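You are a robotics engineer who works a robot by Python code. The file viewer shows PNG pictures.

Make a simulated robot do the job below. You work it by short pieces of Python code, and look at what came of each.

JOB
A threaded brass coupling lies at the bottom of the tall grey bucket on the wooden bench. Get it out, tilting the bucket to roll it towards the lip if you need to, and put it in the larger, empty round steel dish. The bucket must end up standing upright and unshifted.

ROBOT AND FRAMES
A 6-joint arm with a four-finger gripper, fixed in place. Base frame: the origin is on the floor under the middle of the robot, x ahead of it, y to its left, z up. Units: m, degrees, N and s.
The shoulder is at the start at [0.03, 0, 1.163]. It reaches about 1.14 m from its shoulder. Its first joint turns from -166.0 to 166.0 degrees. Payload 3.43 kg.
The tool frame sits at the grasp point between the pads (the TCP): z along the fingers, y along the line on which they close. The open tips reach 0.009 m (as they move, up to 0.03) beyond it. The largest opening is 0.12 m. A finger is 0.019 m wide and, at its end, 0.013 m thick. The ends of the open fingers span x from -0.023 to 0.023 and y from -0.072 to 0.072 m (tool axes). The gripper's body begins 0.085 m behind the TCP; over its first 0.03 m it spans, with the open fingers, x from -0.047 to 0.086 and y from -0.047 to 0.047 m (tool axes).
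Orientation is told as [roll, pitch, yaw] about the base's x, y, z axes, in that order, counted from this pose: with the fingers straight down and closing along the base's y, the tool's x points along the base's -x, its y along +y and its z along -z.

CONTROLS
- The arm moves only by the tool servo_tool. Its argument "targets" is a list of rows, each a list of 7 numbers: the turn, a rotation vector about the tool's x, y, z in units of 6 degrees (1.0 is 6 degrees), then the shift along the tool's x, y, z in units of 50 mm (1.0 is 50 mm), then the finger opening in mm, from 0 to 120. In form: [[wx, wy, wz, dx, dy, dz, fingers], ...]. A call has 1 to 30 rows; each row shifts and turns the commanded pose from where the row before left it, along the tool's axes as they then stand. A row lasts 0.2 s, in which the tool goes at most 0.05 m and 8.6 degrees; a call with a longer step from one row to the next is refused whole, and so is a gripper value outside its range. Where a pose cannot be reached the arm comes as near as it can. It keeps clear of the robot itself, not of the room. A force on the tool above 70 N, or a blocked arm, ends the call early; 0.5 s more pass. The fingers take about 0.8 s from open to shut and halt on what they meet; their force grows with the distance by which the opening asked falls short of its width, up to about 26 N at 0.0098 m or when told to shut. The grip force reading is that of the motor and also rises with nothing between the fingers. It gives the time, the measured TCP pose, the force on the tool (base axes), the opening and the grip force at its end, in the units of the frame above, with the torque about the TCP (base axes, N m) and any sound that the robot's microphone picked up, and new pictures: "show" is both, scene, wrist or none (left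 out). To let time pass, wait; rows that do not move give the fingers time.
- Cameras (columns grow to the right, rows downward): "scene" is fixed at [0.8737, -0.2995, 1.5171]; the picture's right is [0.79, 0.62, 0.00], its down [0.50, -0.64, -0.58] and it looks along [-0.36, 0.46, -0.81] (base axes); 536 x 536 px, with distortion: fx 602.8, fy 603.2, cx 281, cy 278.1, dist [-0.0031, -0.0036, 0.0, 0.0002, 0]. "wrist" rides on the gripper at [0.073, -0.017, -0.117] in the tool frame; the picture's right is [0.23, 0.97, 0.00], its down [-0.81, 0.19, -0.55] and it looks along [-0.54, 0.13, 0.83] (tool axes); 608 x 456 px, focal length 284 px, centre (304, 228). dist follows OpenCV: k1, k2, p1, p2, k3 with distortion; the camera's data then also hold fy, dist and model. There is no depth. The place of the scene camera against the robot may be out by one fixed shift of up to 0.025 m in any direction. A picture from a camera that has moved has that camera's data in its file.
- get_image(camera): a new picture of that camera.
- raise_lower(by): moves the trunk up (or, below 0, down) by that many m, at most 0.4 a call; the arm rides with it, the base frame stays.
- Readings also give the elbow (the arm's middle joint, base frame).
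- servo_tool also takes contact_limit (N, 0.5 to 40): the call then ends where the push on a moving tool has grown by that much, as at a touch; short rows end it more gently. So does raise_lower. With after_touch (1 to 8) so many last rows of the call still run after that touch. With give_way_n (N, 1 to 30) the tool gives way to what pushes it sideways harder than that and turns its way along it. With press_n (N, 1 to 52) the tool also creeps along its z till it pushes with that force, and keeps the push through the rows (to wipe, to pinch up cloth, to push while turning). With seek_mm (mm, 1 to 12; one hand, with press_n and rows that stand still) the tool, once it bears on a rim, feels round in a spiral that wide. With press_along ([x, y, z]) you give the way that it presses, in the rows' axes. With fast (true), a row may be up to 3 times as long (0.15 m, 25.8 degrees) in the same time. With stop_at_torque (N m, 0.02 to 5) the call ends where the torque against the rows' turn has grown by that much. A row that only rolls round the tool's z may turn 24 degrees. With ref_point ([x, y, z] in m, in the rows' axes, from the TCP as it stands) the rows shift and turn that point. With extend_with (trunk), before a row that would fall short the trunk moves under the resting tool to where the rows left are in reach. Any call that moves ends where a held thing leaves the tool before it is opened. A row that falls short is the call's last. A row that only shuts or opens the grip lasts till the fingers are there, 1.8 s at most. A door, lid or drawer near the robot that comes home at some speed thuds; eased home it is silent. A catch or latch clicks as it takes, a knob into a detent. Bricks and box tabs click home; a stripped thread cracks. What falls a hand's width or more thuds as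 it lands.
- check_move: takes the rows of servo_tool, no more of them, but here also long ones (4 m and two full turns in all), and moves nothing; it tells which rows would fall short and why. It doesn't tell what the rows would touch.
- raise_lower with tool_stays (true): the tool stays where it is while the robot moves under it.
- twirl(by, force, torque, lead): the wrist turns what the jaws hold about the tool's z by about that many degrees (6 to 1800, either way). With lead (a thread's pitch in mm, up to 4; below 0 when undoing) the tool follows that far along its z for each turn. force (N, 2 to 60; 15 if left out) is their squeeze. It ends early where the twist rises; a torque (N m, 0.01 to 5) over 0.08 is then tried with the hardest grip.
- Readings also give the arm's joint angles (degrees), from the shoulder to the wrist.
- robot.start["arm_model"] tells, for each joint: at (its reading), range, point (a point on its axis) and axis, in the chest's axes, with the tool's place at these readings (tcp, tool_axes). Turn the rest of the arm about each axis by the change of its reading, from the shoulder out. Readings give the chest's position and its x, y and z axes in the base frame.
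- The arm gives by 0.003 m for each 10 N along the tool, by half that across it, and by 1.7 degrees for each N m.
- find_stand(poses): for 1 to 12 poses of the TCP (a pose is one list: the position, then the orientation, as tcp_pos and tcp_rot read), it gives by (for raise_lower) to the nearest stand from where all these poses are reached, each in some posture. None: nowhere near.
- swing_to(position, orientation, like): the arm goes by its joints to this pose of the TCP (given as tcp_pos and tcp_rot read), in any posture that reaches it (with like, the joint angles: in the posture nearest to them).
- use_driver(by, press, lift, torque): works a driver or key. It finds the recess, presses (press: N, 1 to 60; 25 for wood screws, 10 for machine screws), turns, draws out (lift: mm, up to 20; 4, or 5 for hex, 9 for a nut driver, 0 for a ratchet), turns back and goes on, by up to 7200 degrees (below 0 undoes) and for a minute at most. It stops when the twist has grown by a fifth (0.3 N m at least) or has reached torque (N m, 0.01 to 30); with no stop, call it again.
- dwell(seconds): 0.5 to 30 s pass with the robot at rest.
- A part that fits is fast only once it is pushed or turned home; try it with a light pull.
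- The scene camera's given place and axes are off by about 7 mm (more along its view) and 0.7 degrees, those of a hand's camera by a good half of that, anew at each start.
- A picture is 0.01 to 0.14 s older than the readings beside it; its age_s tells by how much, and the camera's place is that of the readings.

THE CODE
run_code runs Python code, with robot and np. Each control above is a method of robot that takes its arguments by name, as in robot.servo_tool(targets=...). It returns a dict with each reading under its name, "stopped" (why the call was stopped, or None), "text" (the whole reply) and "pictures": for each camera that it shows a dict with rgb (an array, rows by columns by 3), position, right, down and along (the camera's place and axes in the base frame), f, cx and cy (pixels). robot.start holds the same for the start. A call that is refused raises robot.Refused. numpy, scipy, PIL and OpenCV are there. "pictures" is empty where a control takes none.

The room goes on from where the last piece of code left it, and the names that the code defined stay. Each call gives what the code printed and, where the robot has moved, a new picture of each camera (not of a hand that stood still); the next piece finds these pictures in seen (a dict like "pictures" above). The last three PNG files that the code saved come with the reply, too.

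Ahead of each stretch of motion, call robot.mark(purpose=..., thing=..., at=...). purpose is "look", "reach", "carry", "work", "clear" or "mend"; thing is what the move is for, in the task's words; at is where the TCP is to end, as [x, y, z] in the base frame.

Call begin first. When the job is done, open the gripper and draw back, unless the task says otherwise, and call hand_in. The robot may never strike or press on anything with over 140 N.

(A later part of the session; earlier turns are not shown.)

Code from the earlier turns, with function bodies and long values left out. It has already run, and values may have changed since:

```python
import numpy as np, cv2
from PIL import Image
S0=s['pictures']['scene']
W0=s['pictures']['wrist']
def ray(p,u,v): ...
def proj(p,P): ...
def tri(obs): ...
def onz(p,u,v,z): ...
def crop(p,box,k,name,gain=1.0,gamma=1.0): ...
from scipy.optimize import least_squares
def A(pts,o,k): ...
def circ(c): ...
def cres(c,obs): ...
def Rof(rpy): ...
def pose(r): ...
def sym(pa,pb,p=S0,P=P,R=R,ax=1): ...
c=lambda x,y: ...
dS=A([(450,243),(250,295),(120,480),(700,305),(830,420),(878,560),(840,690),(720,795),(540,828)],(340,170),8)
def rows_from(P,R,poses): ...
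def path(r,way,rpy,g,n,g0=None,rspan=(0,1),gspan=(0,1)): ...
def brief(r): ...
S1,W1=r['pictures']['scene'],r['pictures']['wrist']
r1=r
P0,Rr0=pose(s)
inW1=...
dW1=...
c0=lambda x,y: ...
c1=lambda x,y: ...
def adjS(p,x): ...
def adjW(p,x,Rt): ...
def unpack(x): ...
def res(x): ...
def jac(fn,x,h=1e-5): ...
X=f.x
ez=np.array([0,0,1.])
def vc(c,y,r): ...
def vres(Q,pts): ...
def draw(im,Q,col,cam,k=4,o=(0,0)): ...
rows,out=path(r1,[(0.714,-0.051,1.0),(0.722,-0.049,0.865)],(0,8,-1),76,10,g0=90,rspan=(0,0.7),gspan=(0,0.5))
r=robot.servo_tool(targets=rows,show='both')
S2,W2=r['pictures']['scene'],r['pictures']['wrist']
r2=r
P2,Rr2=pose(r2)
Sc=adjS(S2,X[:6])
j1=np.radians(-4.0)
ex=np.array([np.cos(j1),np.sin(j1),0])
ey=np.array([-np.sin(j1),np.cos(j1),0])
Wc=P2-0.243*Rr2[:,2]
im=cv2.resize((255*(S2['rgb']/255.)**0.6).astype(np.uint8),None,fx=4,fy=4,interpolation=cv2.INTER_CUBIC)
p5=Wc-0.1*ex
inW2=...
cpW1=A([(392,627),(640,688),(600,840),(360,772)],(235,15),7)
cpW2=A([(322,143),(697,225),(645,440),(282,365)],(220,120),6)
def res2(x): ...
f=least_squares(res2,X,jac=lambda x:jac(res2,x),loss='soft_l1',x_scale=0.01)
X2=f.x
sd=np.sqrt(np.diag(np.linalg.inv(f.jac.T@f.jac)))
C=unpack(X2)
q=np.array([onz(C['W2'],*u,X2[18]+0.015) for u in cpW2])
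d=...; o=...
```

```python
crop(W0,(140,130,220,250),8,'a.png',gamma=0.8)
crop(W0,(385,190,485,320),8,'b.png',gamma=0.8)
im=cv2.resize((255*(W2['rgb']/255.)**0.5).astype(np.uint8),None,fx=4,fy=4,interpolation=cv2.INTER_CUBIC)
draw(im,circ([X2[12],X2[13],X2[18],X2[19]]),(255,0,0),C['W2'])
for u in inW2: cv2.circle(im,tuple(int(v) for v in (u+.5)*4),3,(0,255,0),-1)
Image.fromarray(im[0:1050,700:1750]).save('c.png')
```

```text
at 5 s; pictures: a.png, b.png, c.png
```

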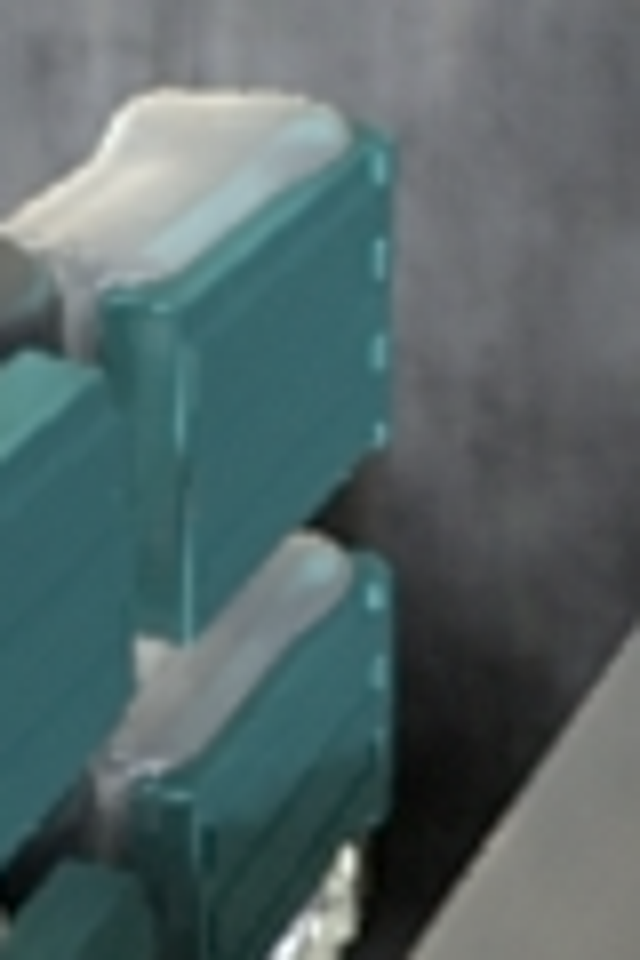

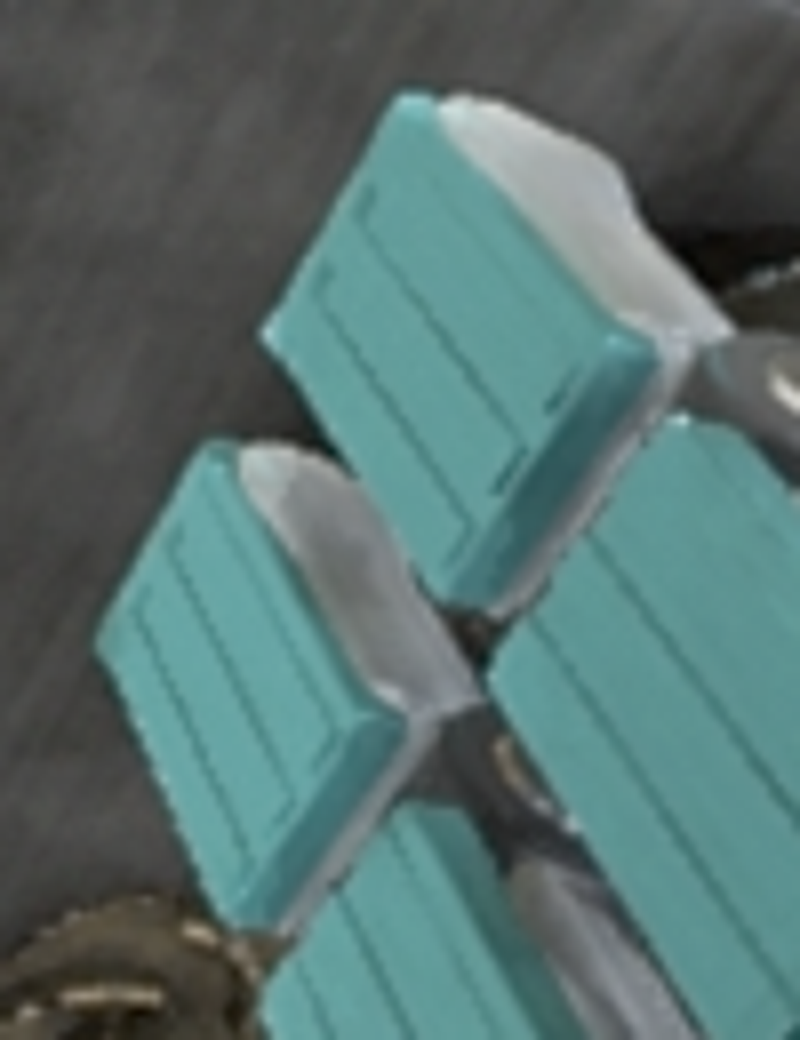

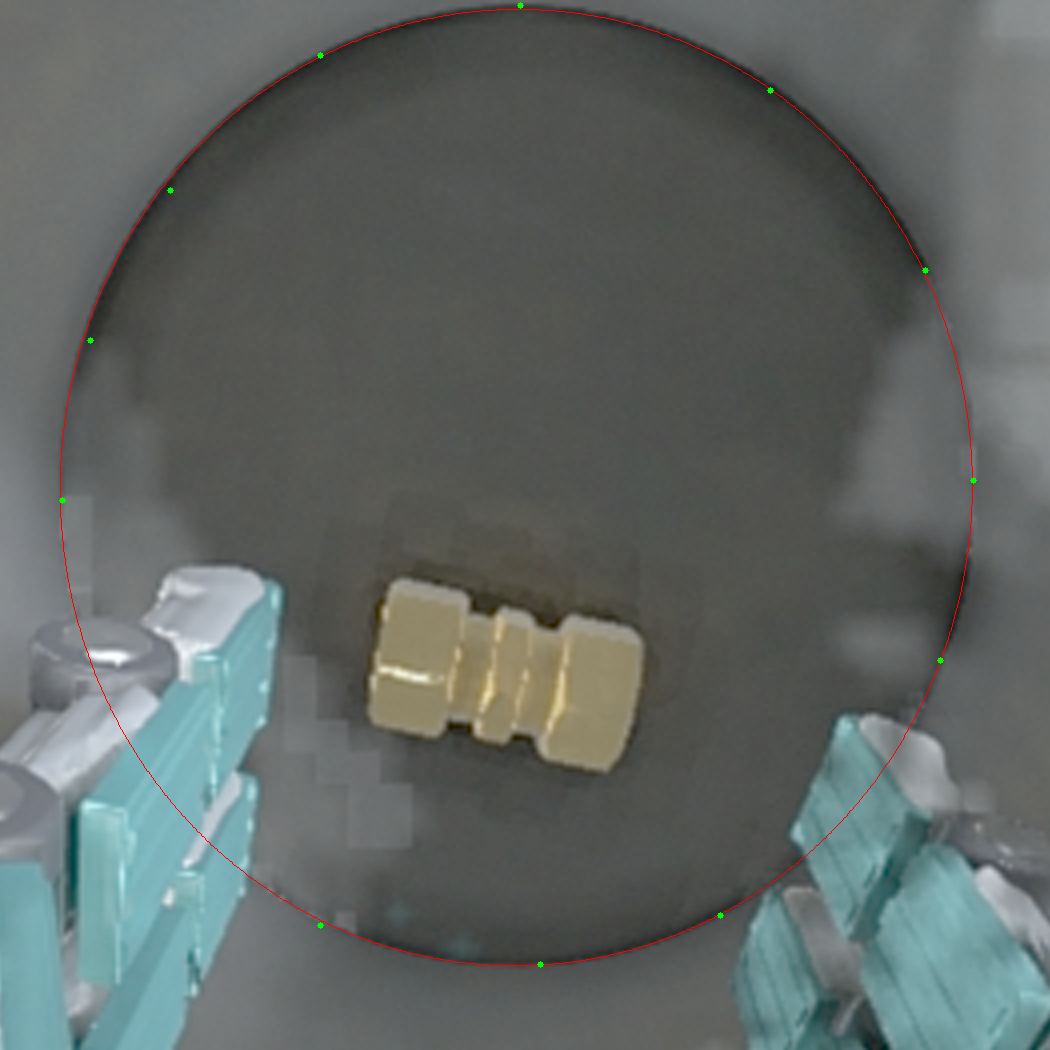

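```python
tipL=A([(392,135),(390,450),(390,560),(388,822)],(140,130),8);tipR=A([(400,93),(260,335),(203,443),(95,645)],(385,190),8)
t2=A([(152,152),(130,365),(117,447),(992,354),(918,535),(882,615),(832,750)],(220,120),6)
inW2b=np.delete(inW2,[2,3],0)
def res3(x):
    n=len(X);C=unpack(x);Wc_=adjW(W2,x[6:12],Rr2);xo,xi,z0,z2=x[n:n+4]
    o=[res(x[:n]),cres([x[12],x[13],x[18],x[19]],[(Wc_,inW2b)])/0.5,[(xo-0.0225)/0.001,(xi-0.0045)/0.001,(z0-0.0085)/0.001]]
    xs=[xo,xi,-xi,-xo]
    for y,pp in((-0.0598,tipL),(0.0598,tipR)):
        o.append((proj(C['W0'],np.array([P0+Rr0@[a,y,z0] for a in xs]))-pp).ravel()/0.7)
    T=[(a,-0.0379,z2) for a in xs[:3]]+[(a,0.0379,z2) for a in xs]
    o.append((proj(Wc_,np.array([P2+Rr2@np.array(t) for t in T]))-t2).ravel()/0.7)
    return np.concatenate(o)
f=least_squares(res3,np.r_[X2,0.0225,0.0045,0.0085,0.025],jac=lambda x:jac(res3,x),loss='soft_l1',x_scale=0.01);X3=f.x
sd=np.sqrt(np.diag(np.linalg.inv(f.jac.T@f.jac)))
print('scene',X3[:3].round(4),np.degrees(X3[3:6]).round(2));print('wrist',X3[6:9].round(4),np.degrees(X3[9:12]).round(2));print('tips',X3[-4:].round(4))
for n,v,e in zip('bx by zr rr zb rb zi ri dx dy dz dr dzb drb'.split(),X3[12:26],sd[12:26]):print(n,round(v,4),round(e,4))
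print(f.fun[-45:].round(1))
C=unpack(X3[:len(X)]);C['W2']=adjW(W2,X3[6:12],Rr2)
for a,b in zip(cpW1,cpW2): print(tri([(C['W1'],*a),(C['W2'],*b)]))
q=np.array([onz(C['W2'],*u,X3[18]+0.015) for u in cpW2]);print(q.round(4),q.mean(0))
```

```text
scene [ 0.0154 -0.0034 -0.0103] [ 0.31 -0.38  0.5 ]
wrist [-0.0007 -0.0016  0.0002] [ 0.05  0.03 -0.04]
tips [0.0235 0.0043 0.0075 0.0237]
bx 0.7008 0.0005
by -0.0501 0.0004
zr 1.009 0.0014
rr 0.1191 0.0003
zb 0.7385 0.0024
rb 0.0974 0.0009
zi 0.7472 0.0026
ri 0.0944 0.0007
dx 0.6613 0.0011
dy 0.2932 0.0018
dz 0.7804 0.0023
dr 0.0744 0.0004
dzb 0.7521 0.0027
drb 0.0626 0.0008
[ 0.  -0.   1.8 -0.  -2.3  1.1 -1.3 -0.2 -0.4  0.6  1.1 -0.3  1.  -0.2 -1.   1.5  0.2  1.2 -0.9  0.9  1.2  0.7 -1.1  0.9 -0.   1.3  1.1  1.6 -0.5
  0.7 -0.  -3.9  0.8 -4.6 -0.2 -3.8  0.1 -1.2 -0.7 -2.  -0.  -0.9 -1.5 -4.4  2.9]
(array([ 0.709877  , -0.07621128,  0.73390195]), [0.0005267327893078086, 0.0005267327893080511])
(array([ 0.70440577, -0.02440372,  0.76433174]), [0.00013581431288275814, 0.00013581431288249218])
(array([ 0.73615806, -0.02368429,  0.76165398]), [0.0006437781130407323, 0.0006437781130408892])
(array([ 0.73640382, -0.0763226 ,  0.7565326 ]), [0.0007344068854585417, 0.000734406885458587])
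[[ 0.7045 -0.075   0.7622]
 [ 0.7046 -0.024   0.7622]
 [ 0.7355 -0.0234  0.7622]
 [ 0.7351 -0.0755  0.7622]] [ 0.7199172  -0.04948033  0.76215327]
at 5 s; pictures: none, as the robot has not moved
```

```python
G=(0.7233,-0.0495,0.783)
rows,out=path(r2,[G],(0,9,-1),76,6,g0=76,rspan=(0,0.5))
robot.mark(purpose='reach',thing='brass coupling',at=list(G))
r=robot.servo_tool(targets=rows,contact_limit=4,show='both');print(r['text'])
S3,W3=r['pictures']['scene'],r['pictures']['wrist'];r3=r
im=cv2.resize((255*(S3['rgb']/255.)**0.7).astype(np.uint8),None,fx=4,fy=4,interpolation=cv2.INTER_CUBIC)
draw(im,circ([X3[12],X3[13],X3[14],X3[15]]),(255,0,255),C['S'])
Image.fromarray(im[750:2050,550:1800]).save('a.png');crop(W3,(0,0,608,456),2,'b.png',gamma=0.7)
```

```text
time_s: 9.4
tcp_pos: [0.7235, -0.0497, 0.7823]
tcp_rot: [0.1, 9.3, -1.0]
contact_force: [-0.2, 0.4, -0.3]
moment: [-0.01, -0.01, -0.01]
gripper_width: 0.0757
finger_force: 0.0
joint angles: [3.9, 67.6, 0.0, 140.3, -0.4, 99.0, -3.0]
elbow: [0.4151, -0.0272, 1.3209]
joints allow a turn about the tool's z of: [170.0, -170.0]
trunk travel left (down, up): [-0.15, 0.39]
chest position: [0.0048, 0.0003, 1.1615]
chest axes: [[1.0, 0.0, -0.0042], [0.0, 1.0, -0.0003], [0.0042, 0.0003, 1.0]]
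at 9 s; pictures: scene, wrist, a.png, b.png
```

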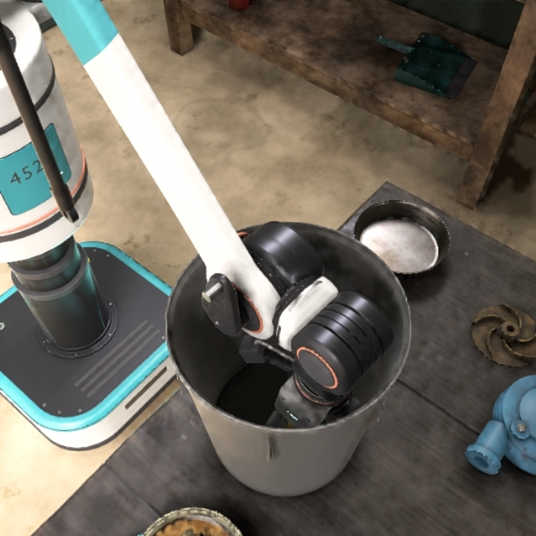

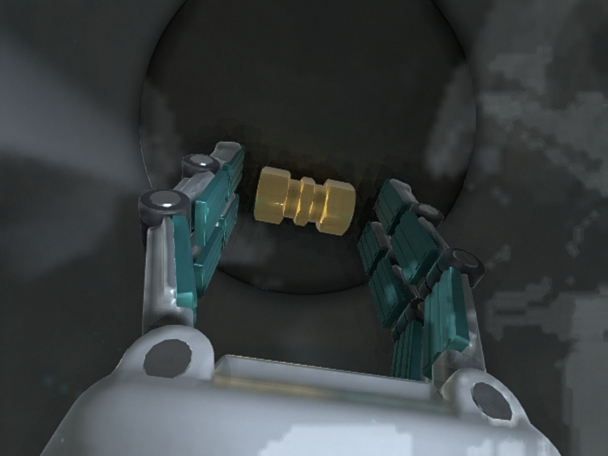

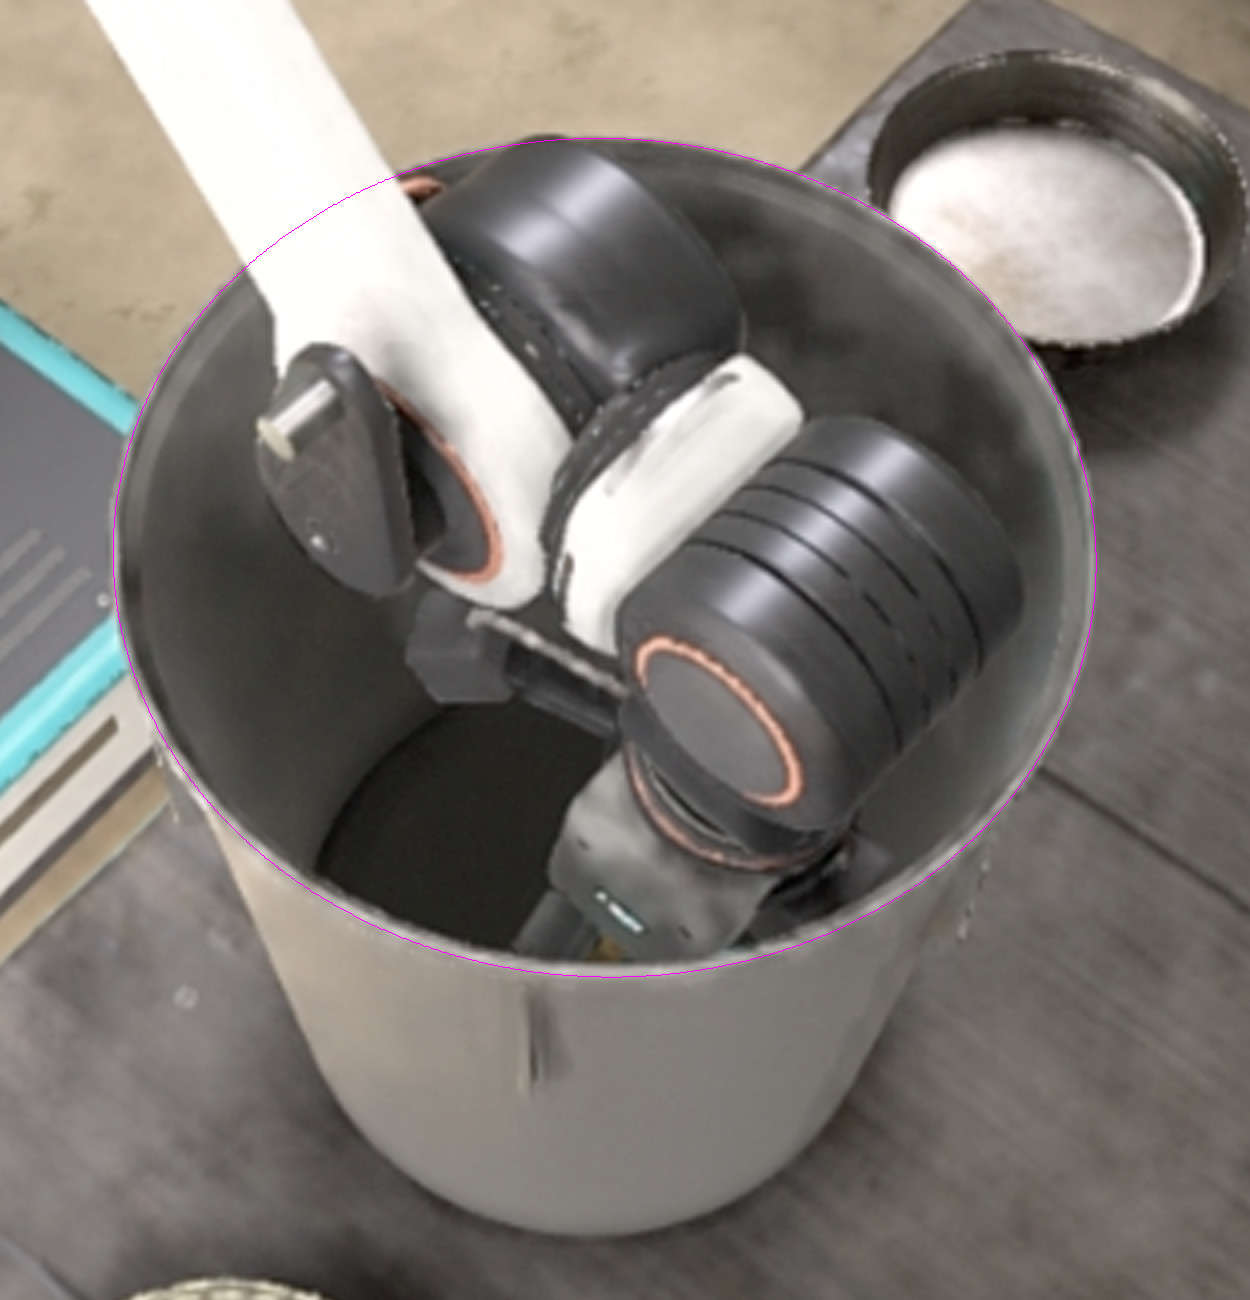

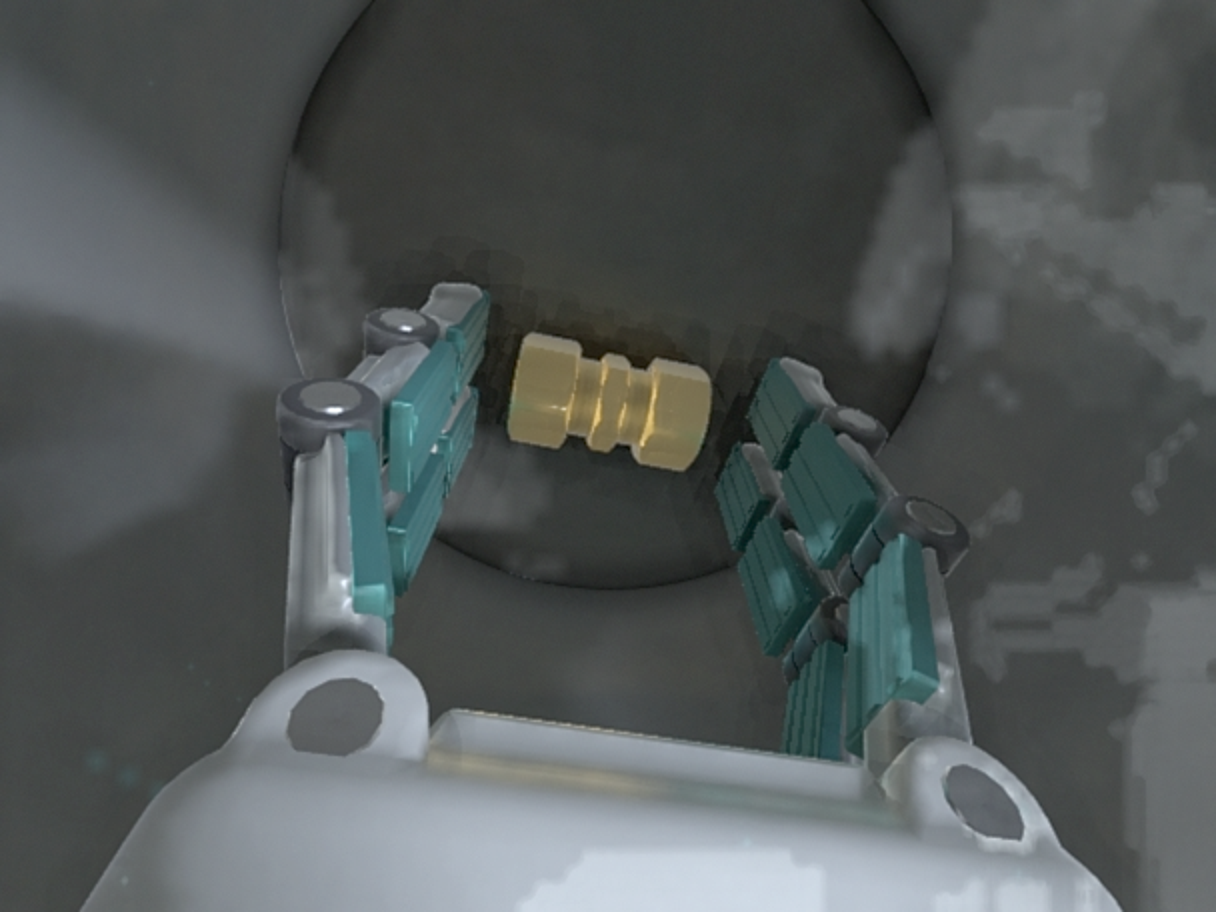

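```python
P3,Rr3=pose(r3);C['W3']=adjW(W3,X3[6:12],Rr3)
crop(W3,(215,130,405,270),6,'a.png',gamma=0.6)
# hex model overlay
def hexm(c,yaw,L,rc,ph):
    ax=np.array([-np.sin(yaw),np.cos(yaw),0]);e1=np.array([np.cos(yaw),np.sin(yaw),0]);a=ph+np.arange(6)*np.pi/3
    return np.array([c+ax*t+rc*(np.cos(b)*e1+np.sin(b)*ez) for t in(-L/2,L/2) for b in a])
def sil(p):
    a=p['rgb'].astype(float);m=((a[...,0]-a[...,2])>22)&(a[...,0]>50)
    n,lab,st,ce=cv2.connectedComponentsWithStats(m.astype(np.uint8))
    k=min([i for i in range(1,n) if st[i,4]>300],key=lambda i:np.linalg.norm(ce[i]-[305,165]))
    return np.argwhere(lab==k)[:,::-1].astype(float)
dirs=np.array([[np.cos(a),np.sin(a)] for a in np.radians(10+np.array([0,90,180,270,80,100,260,280,10,-10,170,190]))])
sup={k:(sil(w)@dirs.T).max(0)+0.3 for k,w in(('W1',W1),('W2',W2),('W3',W3))}
def rs(q):
    Hh=hexm(q[:3],q[3],q[4],q[5],q[6]);return np.concatenate([(proj(C[k],Hh)@dirs.T).max(0)-sup[k] for k in sup]+[[q[6]*2]])
f=least_squares(rs,[0.72,-0.0495,0.761,0.0,0.051,0.016,0.0],jac=lambda x:jac(rs,x));print(f.x.round(4),f.fun.round(1))
print('in tool',Rr3.T@(f.x[:3]-P3))
inW3=A([(372,0),(300,120),(279,235),(295,350),(450,548),(610,589),(720,571),(900,425),(953,240),(930,100),(867,0)],(0,0),2)
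f=least_squares(cres,[0.70,-0.05,0.747,0.094],args=([(C['W1'],inW1),(C['W2'],inW2b),(C['W3'],inW3)],),diff_step=1e-4);print('floor',f.x,f.fun.round(1))
```

```text
[ 6.3658  1.0072 -8.9496  0.3192  3.6179  0.5302  0.153 ] [ -10.6 -140.6  -16.   147.3 -135.3 -141.5  132.2  144.4  -33.4   12.5  -40.2    9.8   18.9   86.9    7.9  -74.6   75.8   88.   -86.4  -68.4   31.8
    4.3   22.1   -8.4   -6.3   55.2    1.7  -59.2   40.3   55.   -72.3  -56.4    3.3  -16.6   12.   -10.4    0.3]
in tool [-7.12182429  1.14003458  8.69725431]
floor [ 0.70074179 -0.04905116  0.74493415  0.09482541] [ 0.2 -0.1 -0.4  0.9  0.5  0.7  0.3 -0.2 -0.9 -0.7 -1.9 -0.4  1.5  1.2  0.6  1.5 -0.2 -0.1 -0.7 -0.4 -0.1 -0.4 -0.9 -0.7 -0.7 -0.6  0.6 -0.3 -0.
  0.2 -0.1  1.1  0.2]
at 9 s; pictures: a.png
```

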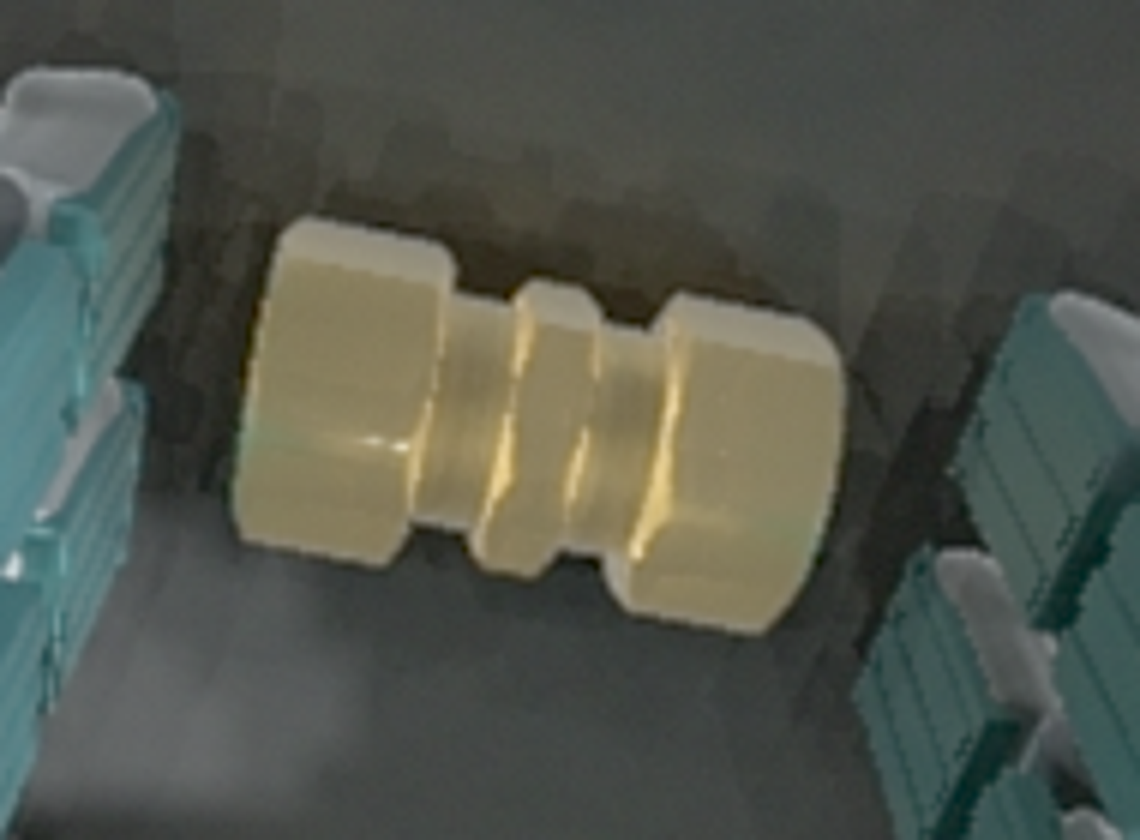

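```python
def sil(p,cam):
    a=p['rgb'].astype(float);c=proj(cam,[0.72,-0.0495,0.76])[0]
    m=((a[...,0]-a[...,2])>16)&(a[...,0]>42)
    m=cv2.morphologyEx(m.astype(np.uint8),cv2.MORPH_OPEN,np.ones((3,3)))
    n,lab,st,ce=cv2.connectedComponentsWithStats(m)
    k=min([i for i in range(1,n) if st[i,4]>200],key=lambda i:np.linalg.norm(ce[i]-c));print(st[k])
    return np.argwhere(lab==k)[:,::-1].astype(float)
sup={k:(sil(w,C[k])@dirs.T).max(0)+0.3 for k,w in(('W1',W1),('W2',W2),('W3',W3))}
f=least_squares(rs,[0.72,-0.0495,0.761,0.0,0.051,0.016,0.0],jac=lambda x:jac(rs,x),loss='soft_l1');print(f.x.round(4),f.fun.round(1))
print('in tool',Rr3.T@(f.x[:3]-P3));cpl=f.x
```

```text
[301 111  24  22 348]
[ 267  147   69   45 2152]
[ 255  168  101   67 4685]
[ 0.7201 -0.0498  0.7633  0.0007  0.05    0.0137  0.2251] [-0.1 -0.1 12.8  2.7  0.8  2.3  5.6  1.5 -0.   0.8 13.3 14.  -0.7 -0.7 -1.9 -0.2  0.6 -0.2  0.9  0.2 -0.3 -0.7 -0.5 -1.2 -0.3 -1.2 -0.8 -1.7  0.1
  0.  -0.1 -0.6  1.3  0.1  1.5  0.   0.5]
in tool [ 0.00027465 -0.00016884  0.01930427]
at 9 s; pictures: none, as the robot has not moved
```

```python
robot.mark(purpose='reach',thing='brass coupling',at=list(G))
r=robot.servo_tool(targets=[[0,0,0,0,0,0,38]],show='both');print(r['text']);r4=r
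W4=r['pictures']['wrist'];crop(W4,(150,100,470,340),4,'a.png',gamma=0.6)
```

```text
time_s: 10.7
tcp_pos: [0.7233, -0.0498, 0.7845]
tcp_rot: [0.1, 9.3, -1.0]
contact_force: [-0.5, -1.0, 4.2]
mean force: [-0.11, -0.14, 1.03]
moment: [0.06, 0.0, 0.0]
gripper_width: 0.0521
finger_force: 26.2
joint angles: [3.9, 67.6, 0.0, 140.2, -0.4, 99.1, -3.0]
elbow: [0.4151, -0.0272, 1.3209]
joints allow a turn about the tool's z of: [170.0, -170.0]
trunk travel left (down, up): [-0.15, 0.39]
chest position: [0.0044, 0.0001, 1.1616]
chest axes: [[1.0, -0.0001, -0.0038], [0.0001, 1.0, -0.0002], [0.0038, 0.0002, 1.0]]
at 11 s; pictures: scene, wrist, a.png
```

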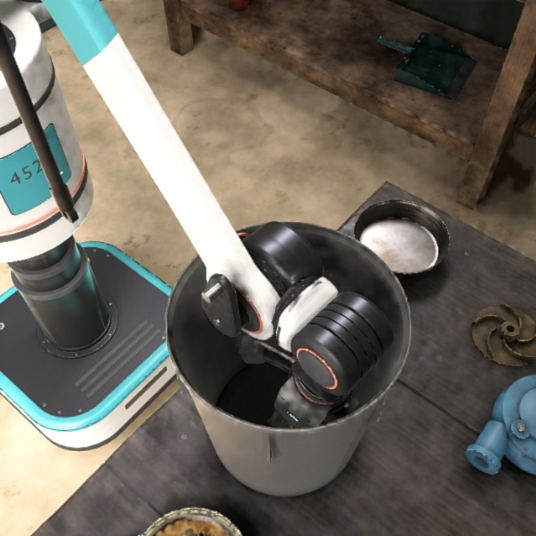

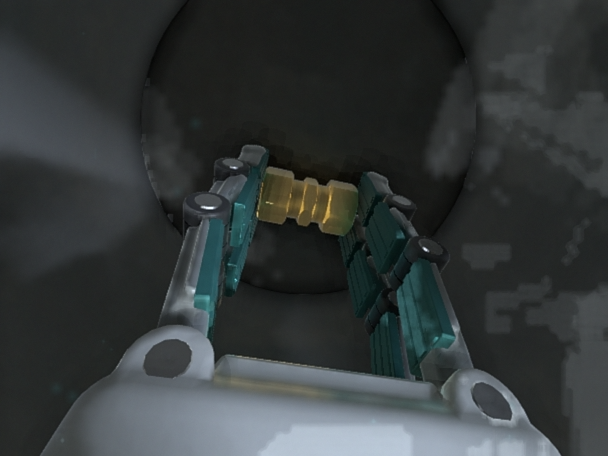

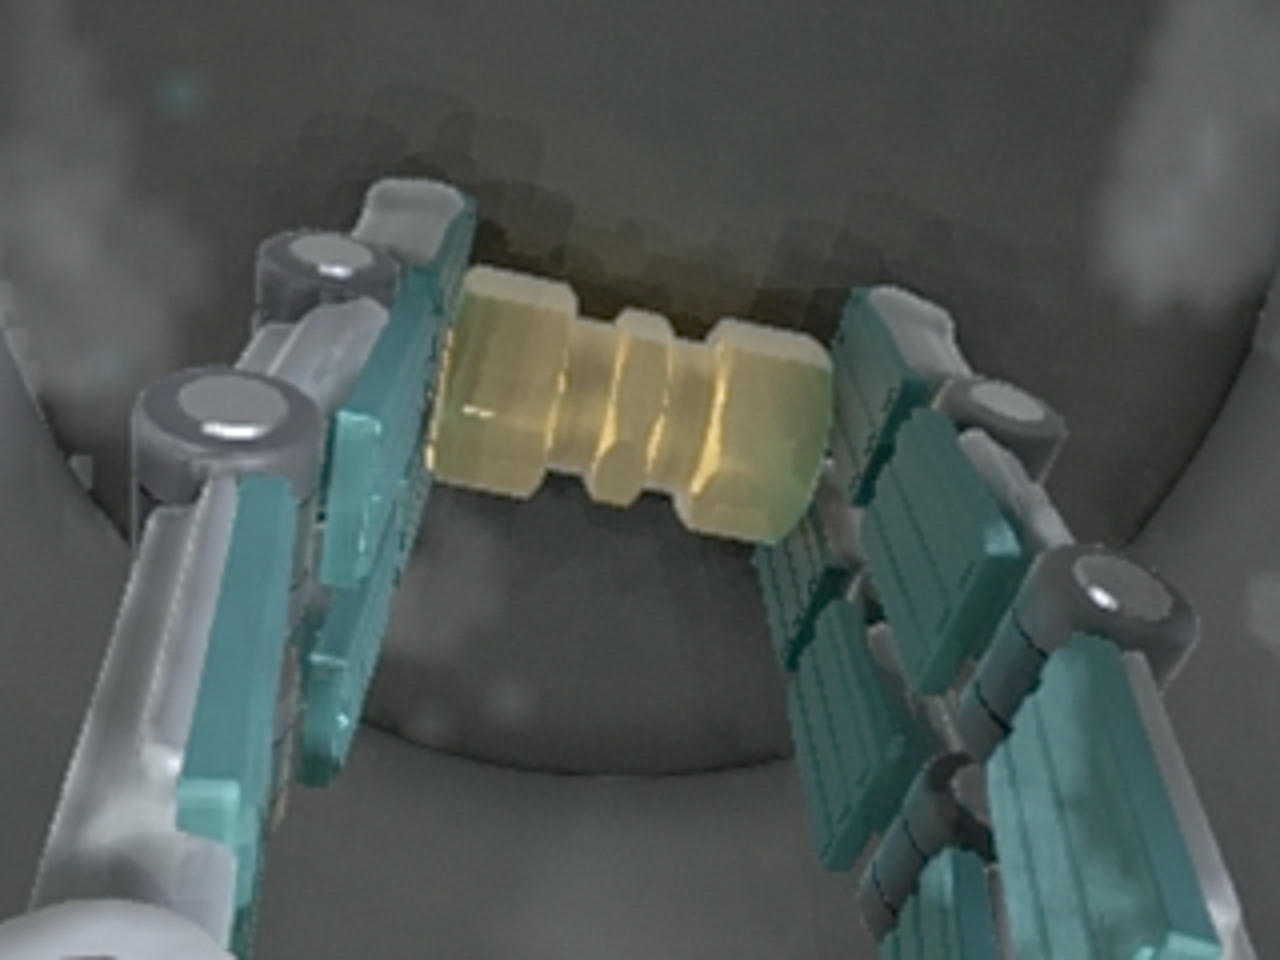

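```python
D=(0.6645,0.293,0.83)
rows,out=path(r4,[(0.7233,-0.0498,0.90),(0.722,-0.047,1.02),(0.716,0.015,1.08),(0.696,0.15,1.07),(0.671,0.268,0.97),D],(0,9.2,-1),38,28,g0=38)
print(np.array([o[0] for o in out]).round(3)); print(np.abs(np.linalg.norm(np.array(rows)[:,3:6],axis=1)).max())
ck=robot.check_move(targets=rows)['text'];print(ck)
assert 'every row is in reach' in ck
robot.mark(purpose='carry',thing='brass coupling',at=list(D))
r=robot.servo_tool(targets=rows,show='both');print(r['text']);r5=r
S5,W5=r['pictures']['scene'],r['pictures']['wrist']
crop(S5,(0,0,536,536),2,'a.png',gamma=0.8);crop(W5,(0,0,608,456),2,'b.png',gamma=0.8)
```

```text
[[ 0.723 -0.05   0.787]
 [ 0.723 -0.05   0.796]
 [ 0.723 -0.05   0.809]
 [ 0.723 -0.05   0.826]
 [ 0.723 -0.05   0.848]
 [ 0.723 -0.05   0.874]
 [ 0.723 -0.05   0.903]
 [ 0.723 -0.05   0.936]
 [ 0.723 -0.049  0.972]
 [ 0.722 -0.048  1.008]
 [ 0.721 -0.039  1.041]
 [ 0.718 -0.006  1.073]
 [ 0.714  0.029  1.08 ]
 [ 0.709  0.07   1.078]
 [ 0.702  0.112  1.075]
 [ 0.696  0.151  1.07 ]
 [ 0.689  0.186  1.057]
 [ 0.682  0.22   1.033]
 [ 0.676  0.248  1.004]
 [ 0.672  0.265  0.976]
 [ 0.669  0.275  0.95 ]
 [ 0.668  0.282  0.924]
 [ 0.666  0.287  0.899]
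 [ 0.665  0.29   0.877]
 [ 0.665  0.292  0.857]
 [ 0.665  0.293  0.843]
 [ 0.665  0.293  0.833]
 [ 0.665  0.293  0.83 ]]
0.9116752551829136
every row is in reach
time_s: 16.9
tcp_pos: [0.6639, 0.2953, 0.8284]
tcp_rot: [0.0, 9.3, -1.0]
contact_force: [1.0, 0.5, 0.5]
moment: [0.01, -0.01, 0.0]
gripper_width: 0.0521
finger_force: 25.3
joint angles: [-23.5, 62.8, 0.0, 137.2, 3.9, 98.2, 24.8]
elbow: [0.3676, 0.1459, 1.3524]
joints allow a turn about the tool's z of: [140.0, -190.0]
trunk travel left (down, up): [-0.15, 0.39]
chest position: [0.0044, 0.003, 1.1633]
chest axes: [[1.0, 0.0, -0.0039], [0.0, 1.0, -0.0022], [0.0039, 0.0022, 1.0]]
at 17 s; pictures: scene, wrist, a.png, b.png
```

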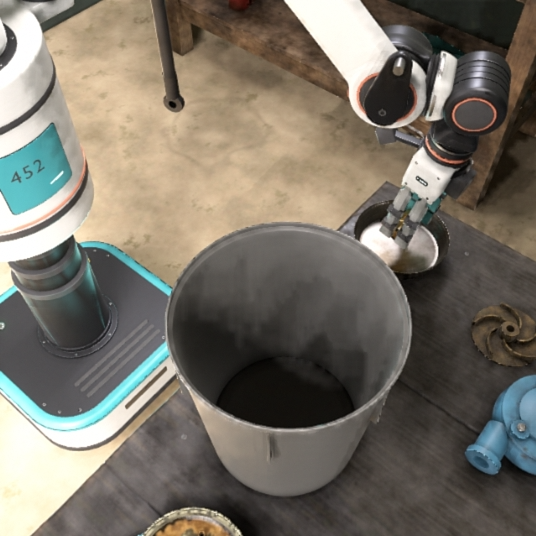

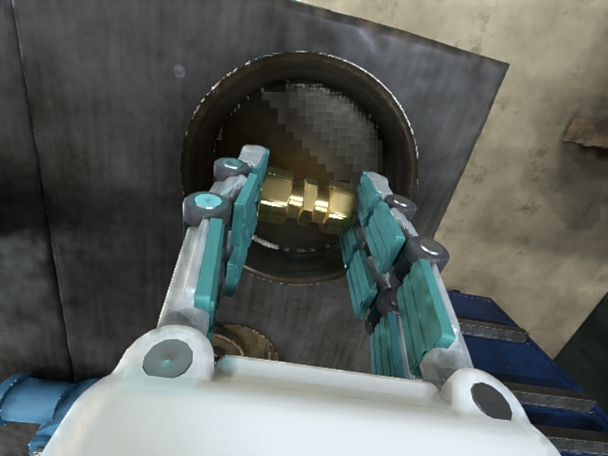

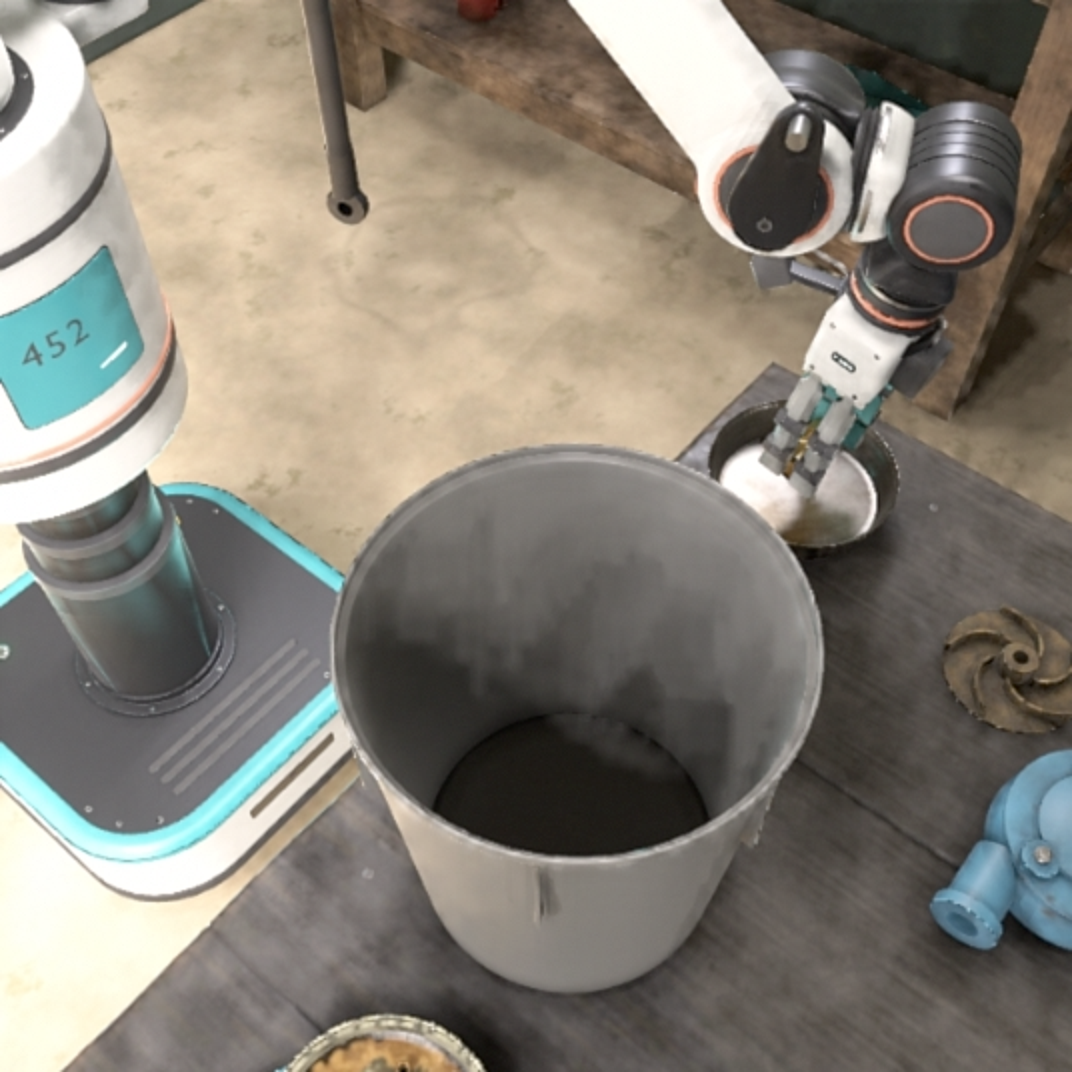

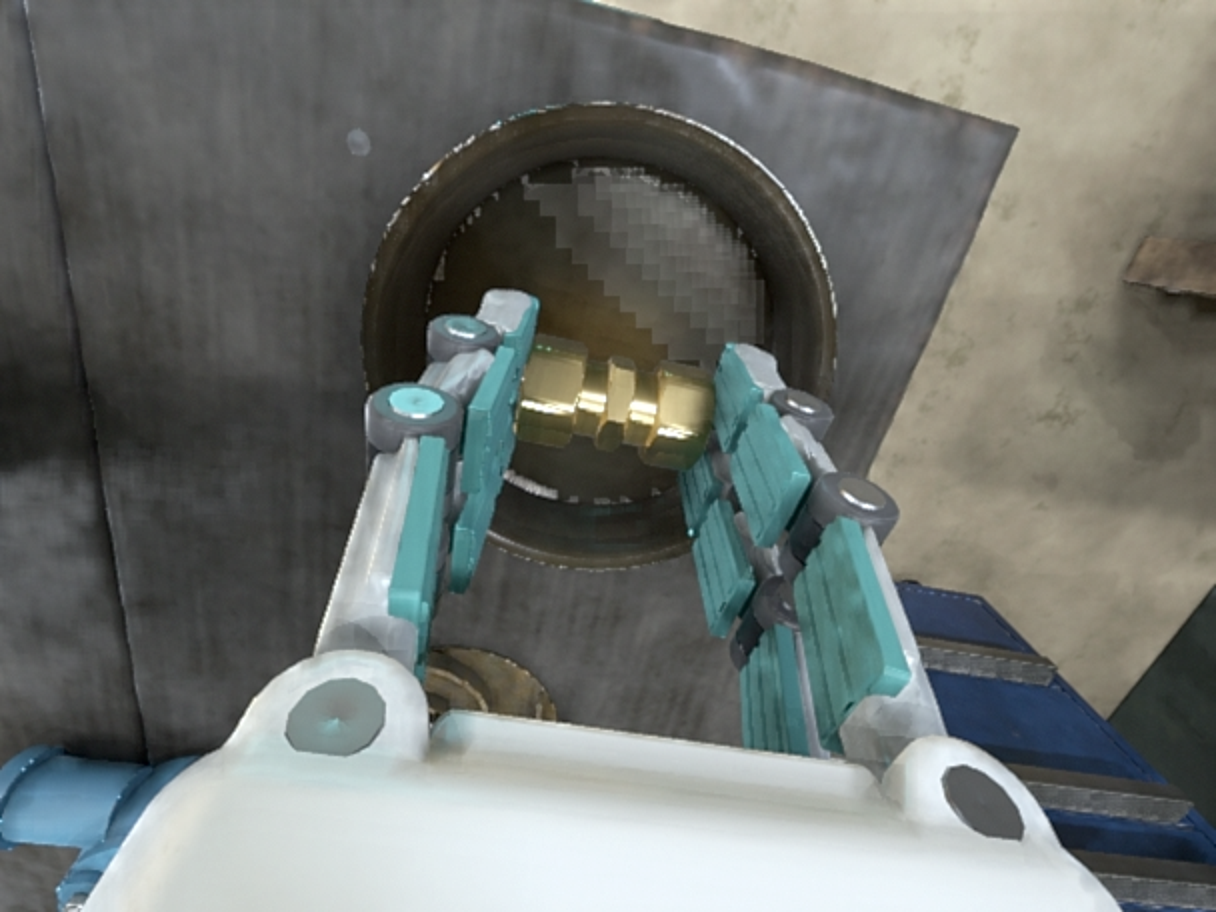

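```python
P5,Rr5=pose(r5);C['W5']=adjW(W5,X3[6:12],Rr5)
dW5=A([(600,103),(500,125),(420,185),(364,320),(500,548),(600,568),(670,560),(835,320),(800,210),(720,135)],(0,0),2)
f=least_squares(cres,[0.66,0.293,0.78,0.074],args=([(C['S'],dS),(C['W1'],dW1),(C['W5'],dW5)],),diff_step=1e-4);print('dish',f.x,f.fun.round(1));dish=f.x
assert np.hypot(dish[0]-0.661,dish[1]-0.294)<0.008
E=(dish[0]+0.0035,dish[1],0.775)
rows,out=path(r5,[E],(0,9.3,-1),38,5,g0=38)
robot.mark(purpose='carry',thing='brass coupling',at=[float(E[0]),float(E[1]),0.785])
r=robot.servo_tool(targets=rows,contact_limit=3,show='both');print(r['text']);r6=r
```

```text
dish [0.66097261 0.29252601 0.78071171 0.07422052] [ 0.1 -0.4 -0.6  0.6  0.6  0.2 -0.2  0.4 -0.  -0.2 -0.2 -0.2  0.5  0.2 -0.   0.4  0.1  1.3  1.2  0.8 -0.1 -0.3  0.2  0.3  0.2 -0.3 -0.5 -1.2  0.1
 -0.9  0.1 -0. ]
time_s: 19.2
tcp_pos: [0.6649, 0.2941, 0.7926]
tcp_rot: [0.1, 9.3, -1.0]
contact_force: [-0.2, 0.5, 0.1]
moment: [0.02, 0.01, -0.02]
gripper_width: 0.0521
finger_force: 25.7
joint angles: [-23.4, 66.5, 0.0, 139.6, 3.9, 98.2, 24.7]
elbow: [0.3789, 0.1517, 1.3283]
joints allow a turn about the tool's z of: [140.0, -190.0]
trunk travel left (down, up): [-0.15, 0.39]
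chest position: [0.0044, 0.003, 1.1633]
chest axes: [[1.0, 0.0, -0.0039], [0.0, 1.0, -0.0021], [0.0039, 0.0021, 1.0]]
stopped in row 4: the force on the tool changed by as much as was asked; the commanded pose now lies on the row's line, as far along as the tool got
at 19 s; pictures: scene, wrist
```

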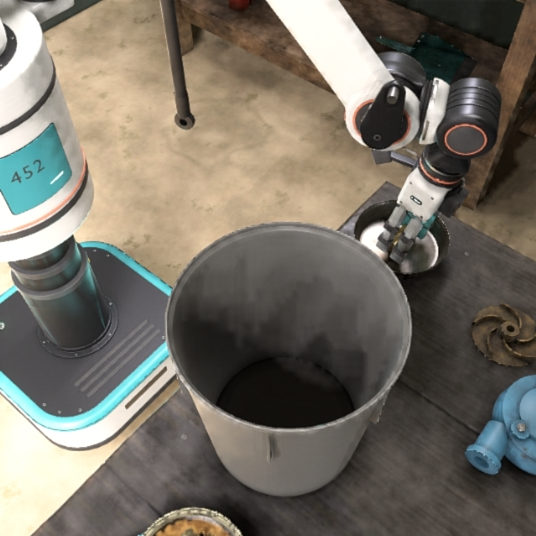

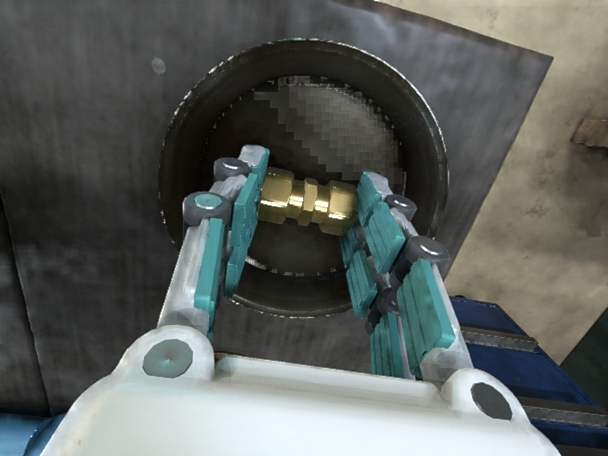

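```python
U=(0.66,0.294,0.93)
rows,out=path(r6,[U],(0,9.3,-1),90,6,g0=68,gspan=(0.35,1))
robot.mark(purpose='clear',thing='brass coupling',at=list(U))
r=robot.servo_tool(targets=[[0,0,0,0,0,0,68]]+rows,show='both');print(r['text']);r7=r
S7,W7=r['pictures']['scene'],r['pictures']['wrist']
im=cv2.resize((255*(S7['rgb']/255.)**0.8).astype(np.uint8),None,fx=3,fy=3,interpolation=cv2.INTER_CUBIC)
draw(im,circ([X3[12],X3[13],X3[14],X3[15]]),(255,0,255),C['S'],k=3);draw(im,circ([X3[12],X3[13],X3[16],X3[17]]),(255,0,255),C['S'],k=3);draw(im,circ(dish),(0,255,0),C['S'],k=3)
Image.fromarray(im[400:1608,350:1608]).save('a.png');crop(W7,(170,20,450,260),4,'b.png',gamma=0.75)
d=cv2.absdiff(S7['rgb'],S0['rgb']);Image.fromarray(cv2.resize(np.clip(d.astype(int)*3,0,255).astype(np.uint8),None,fx=2,fy=2)).save('c.png')
```

```text
time_s: 21.3
tcp_pos: [0.6603, 0.2929, 0.9296]
tcp_rot: [-0.1, 9.2, -0.9]
contact_force: [-0.4, -0.7, -0.7]
moment: [-0.02, -0.03, -0.01]
gripper_width: 0.09
finger_force: 0.0
joint angles: [-23.6, 52.2, 0.0, 129.5, 3.9, 98.2, 24.8]
elbow: [0.3309, 0.1315, 1.4194]
joints allow a turn about the tool's z of: [140.0, -190.0]
trunk travel left (down, up): [-0.15, 0.39]
chest position: [0.0042, 0.0029, 1.1633]
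chest axes: [[1.0, 0.0, -0.0037], [0.0, 1.0, -0.0021], [0.0037, 0.0021, 1.0]]
at 21 s; pictures: scene, wrist, a.png, b.png, c.png
```

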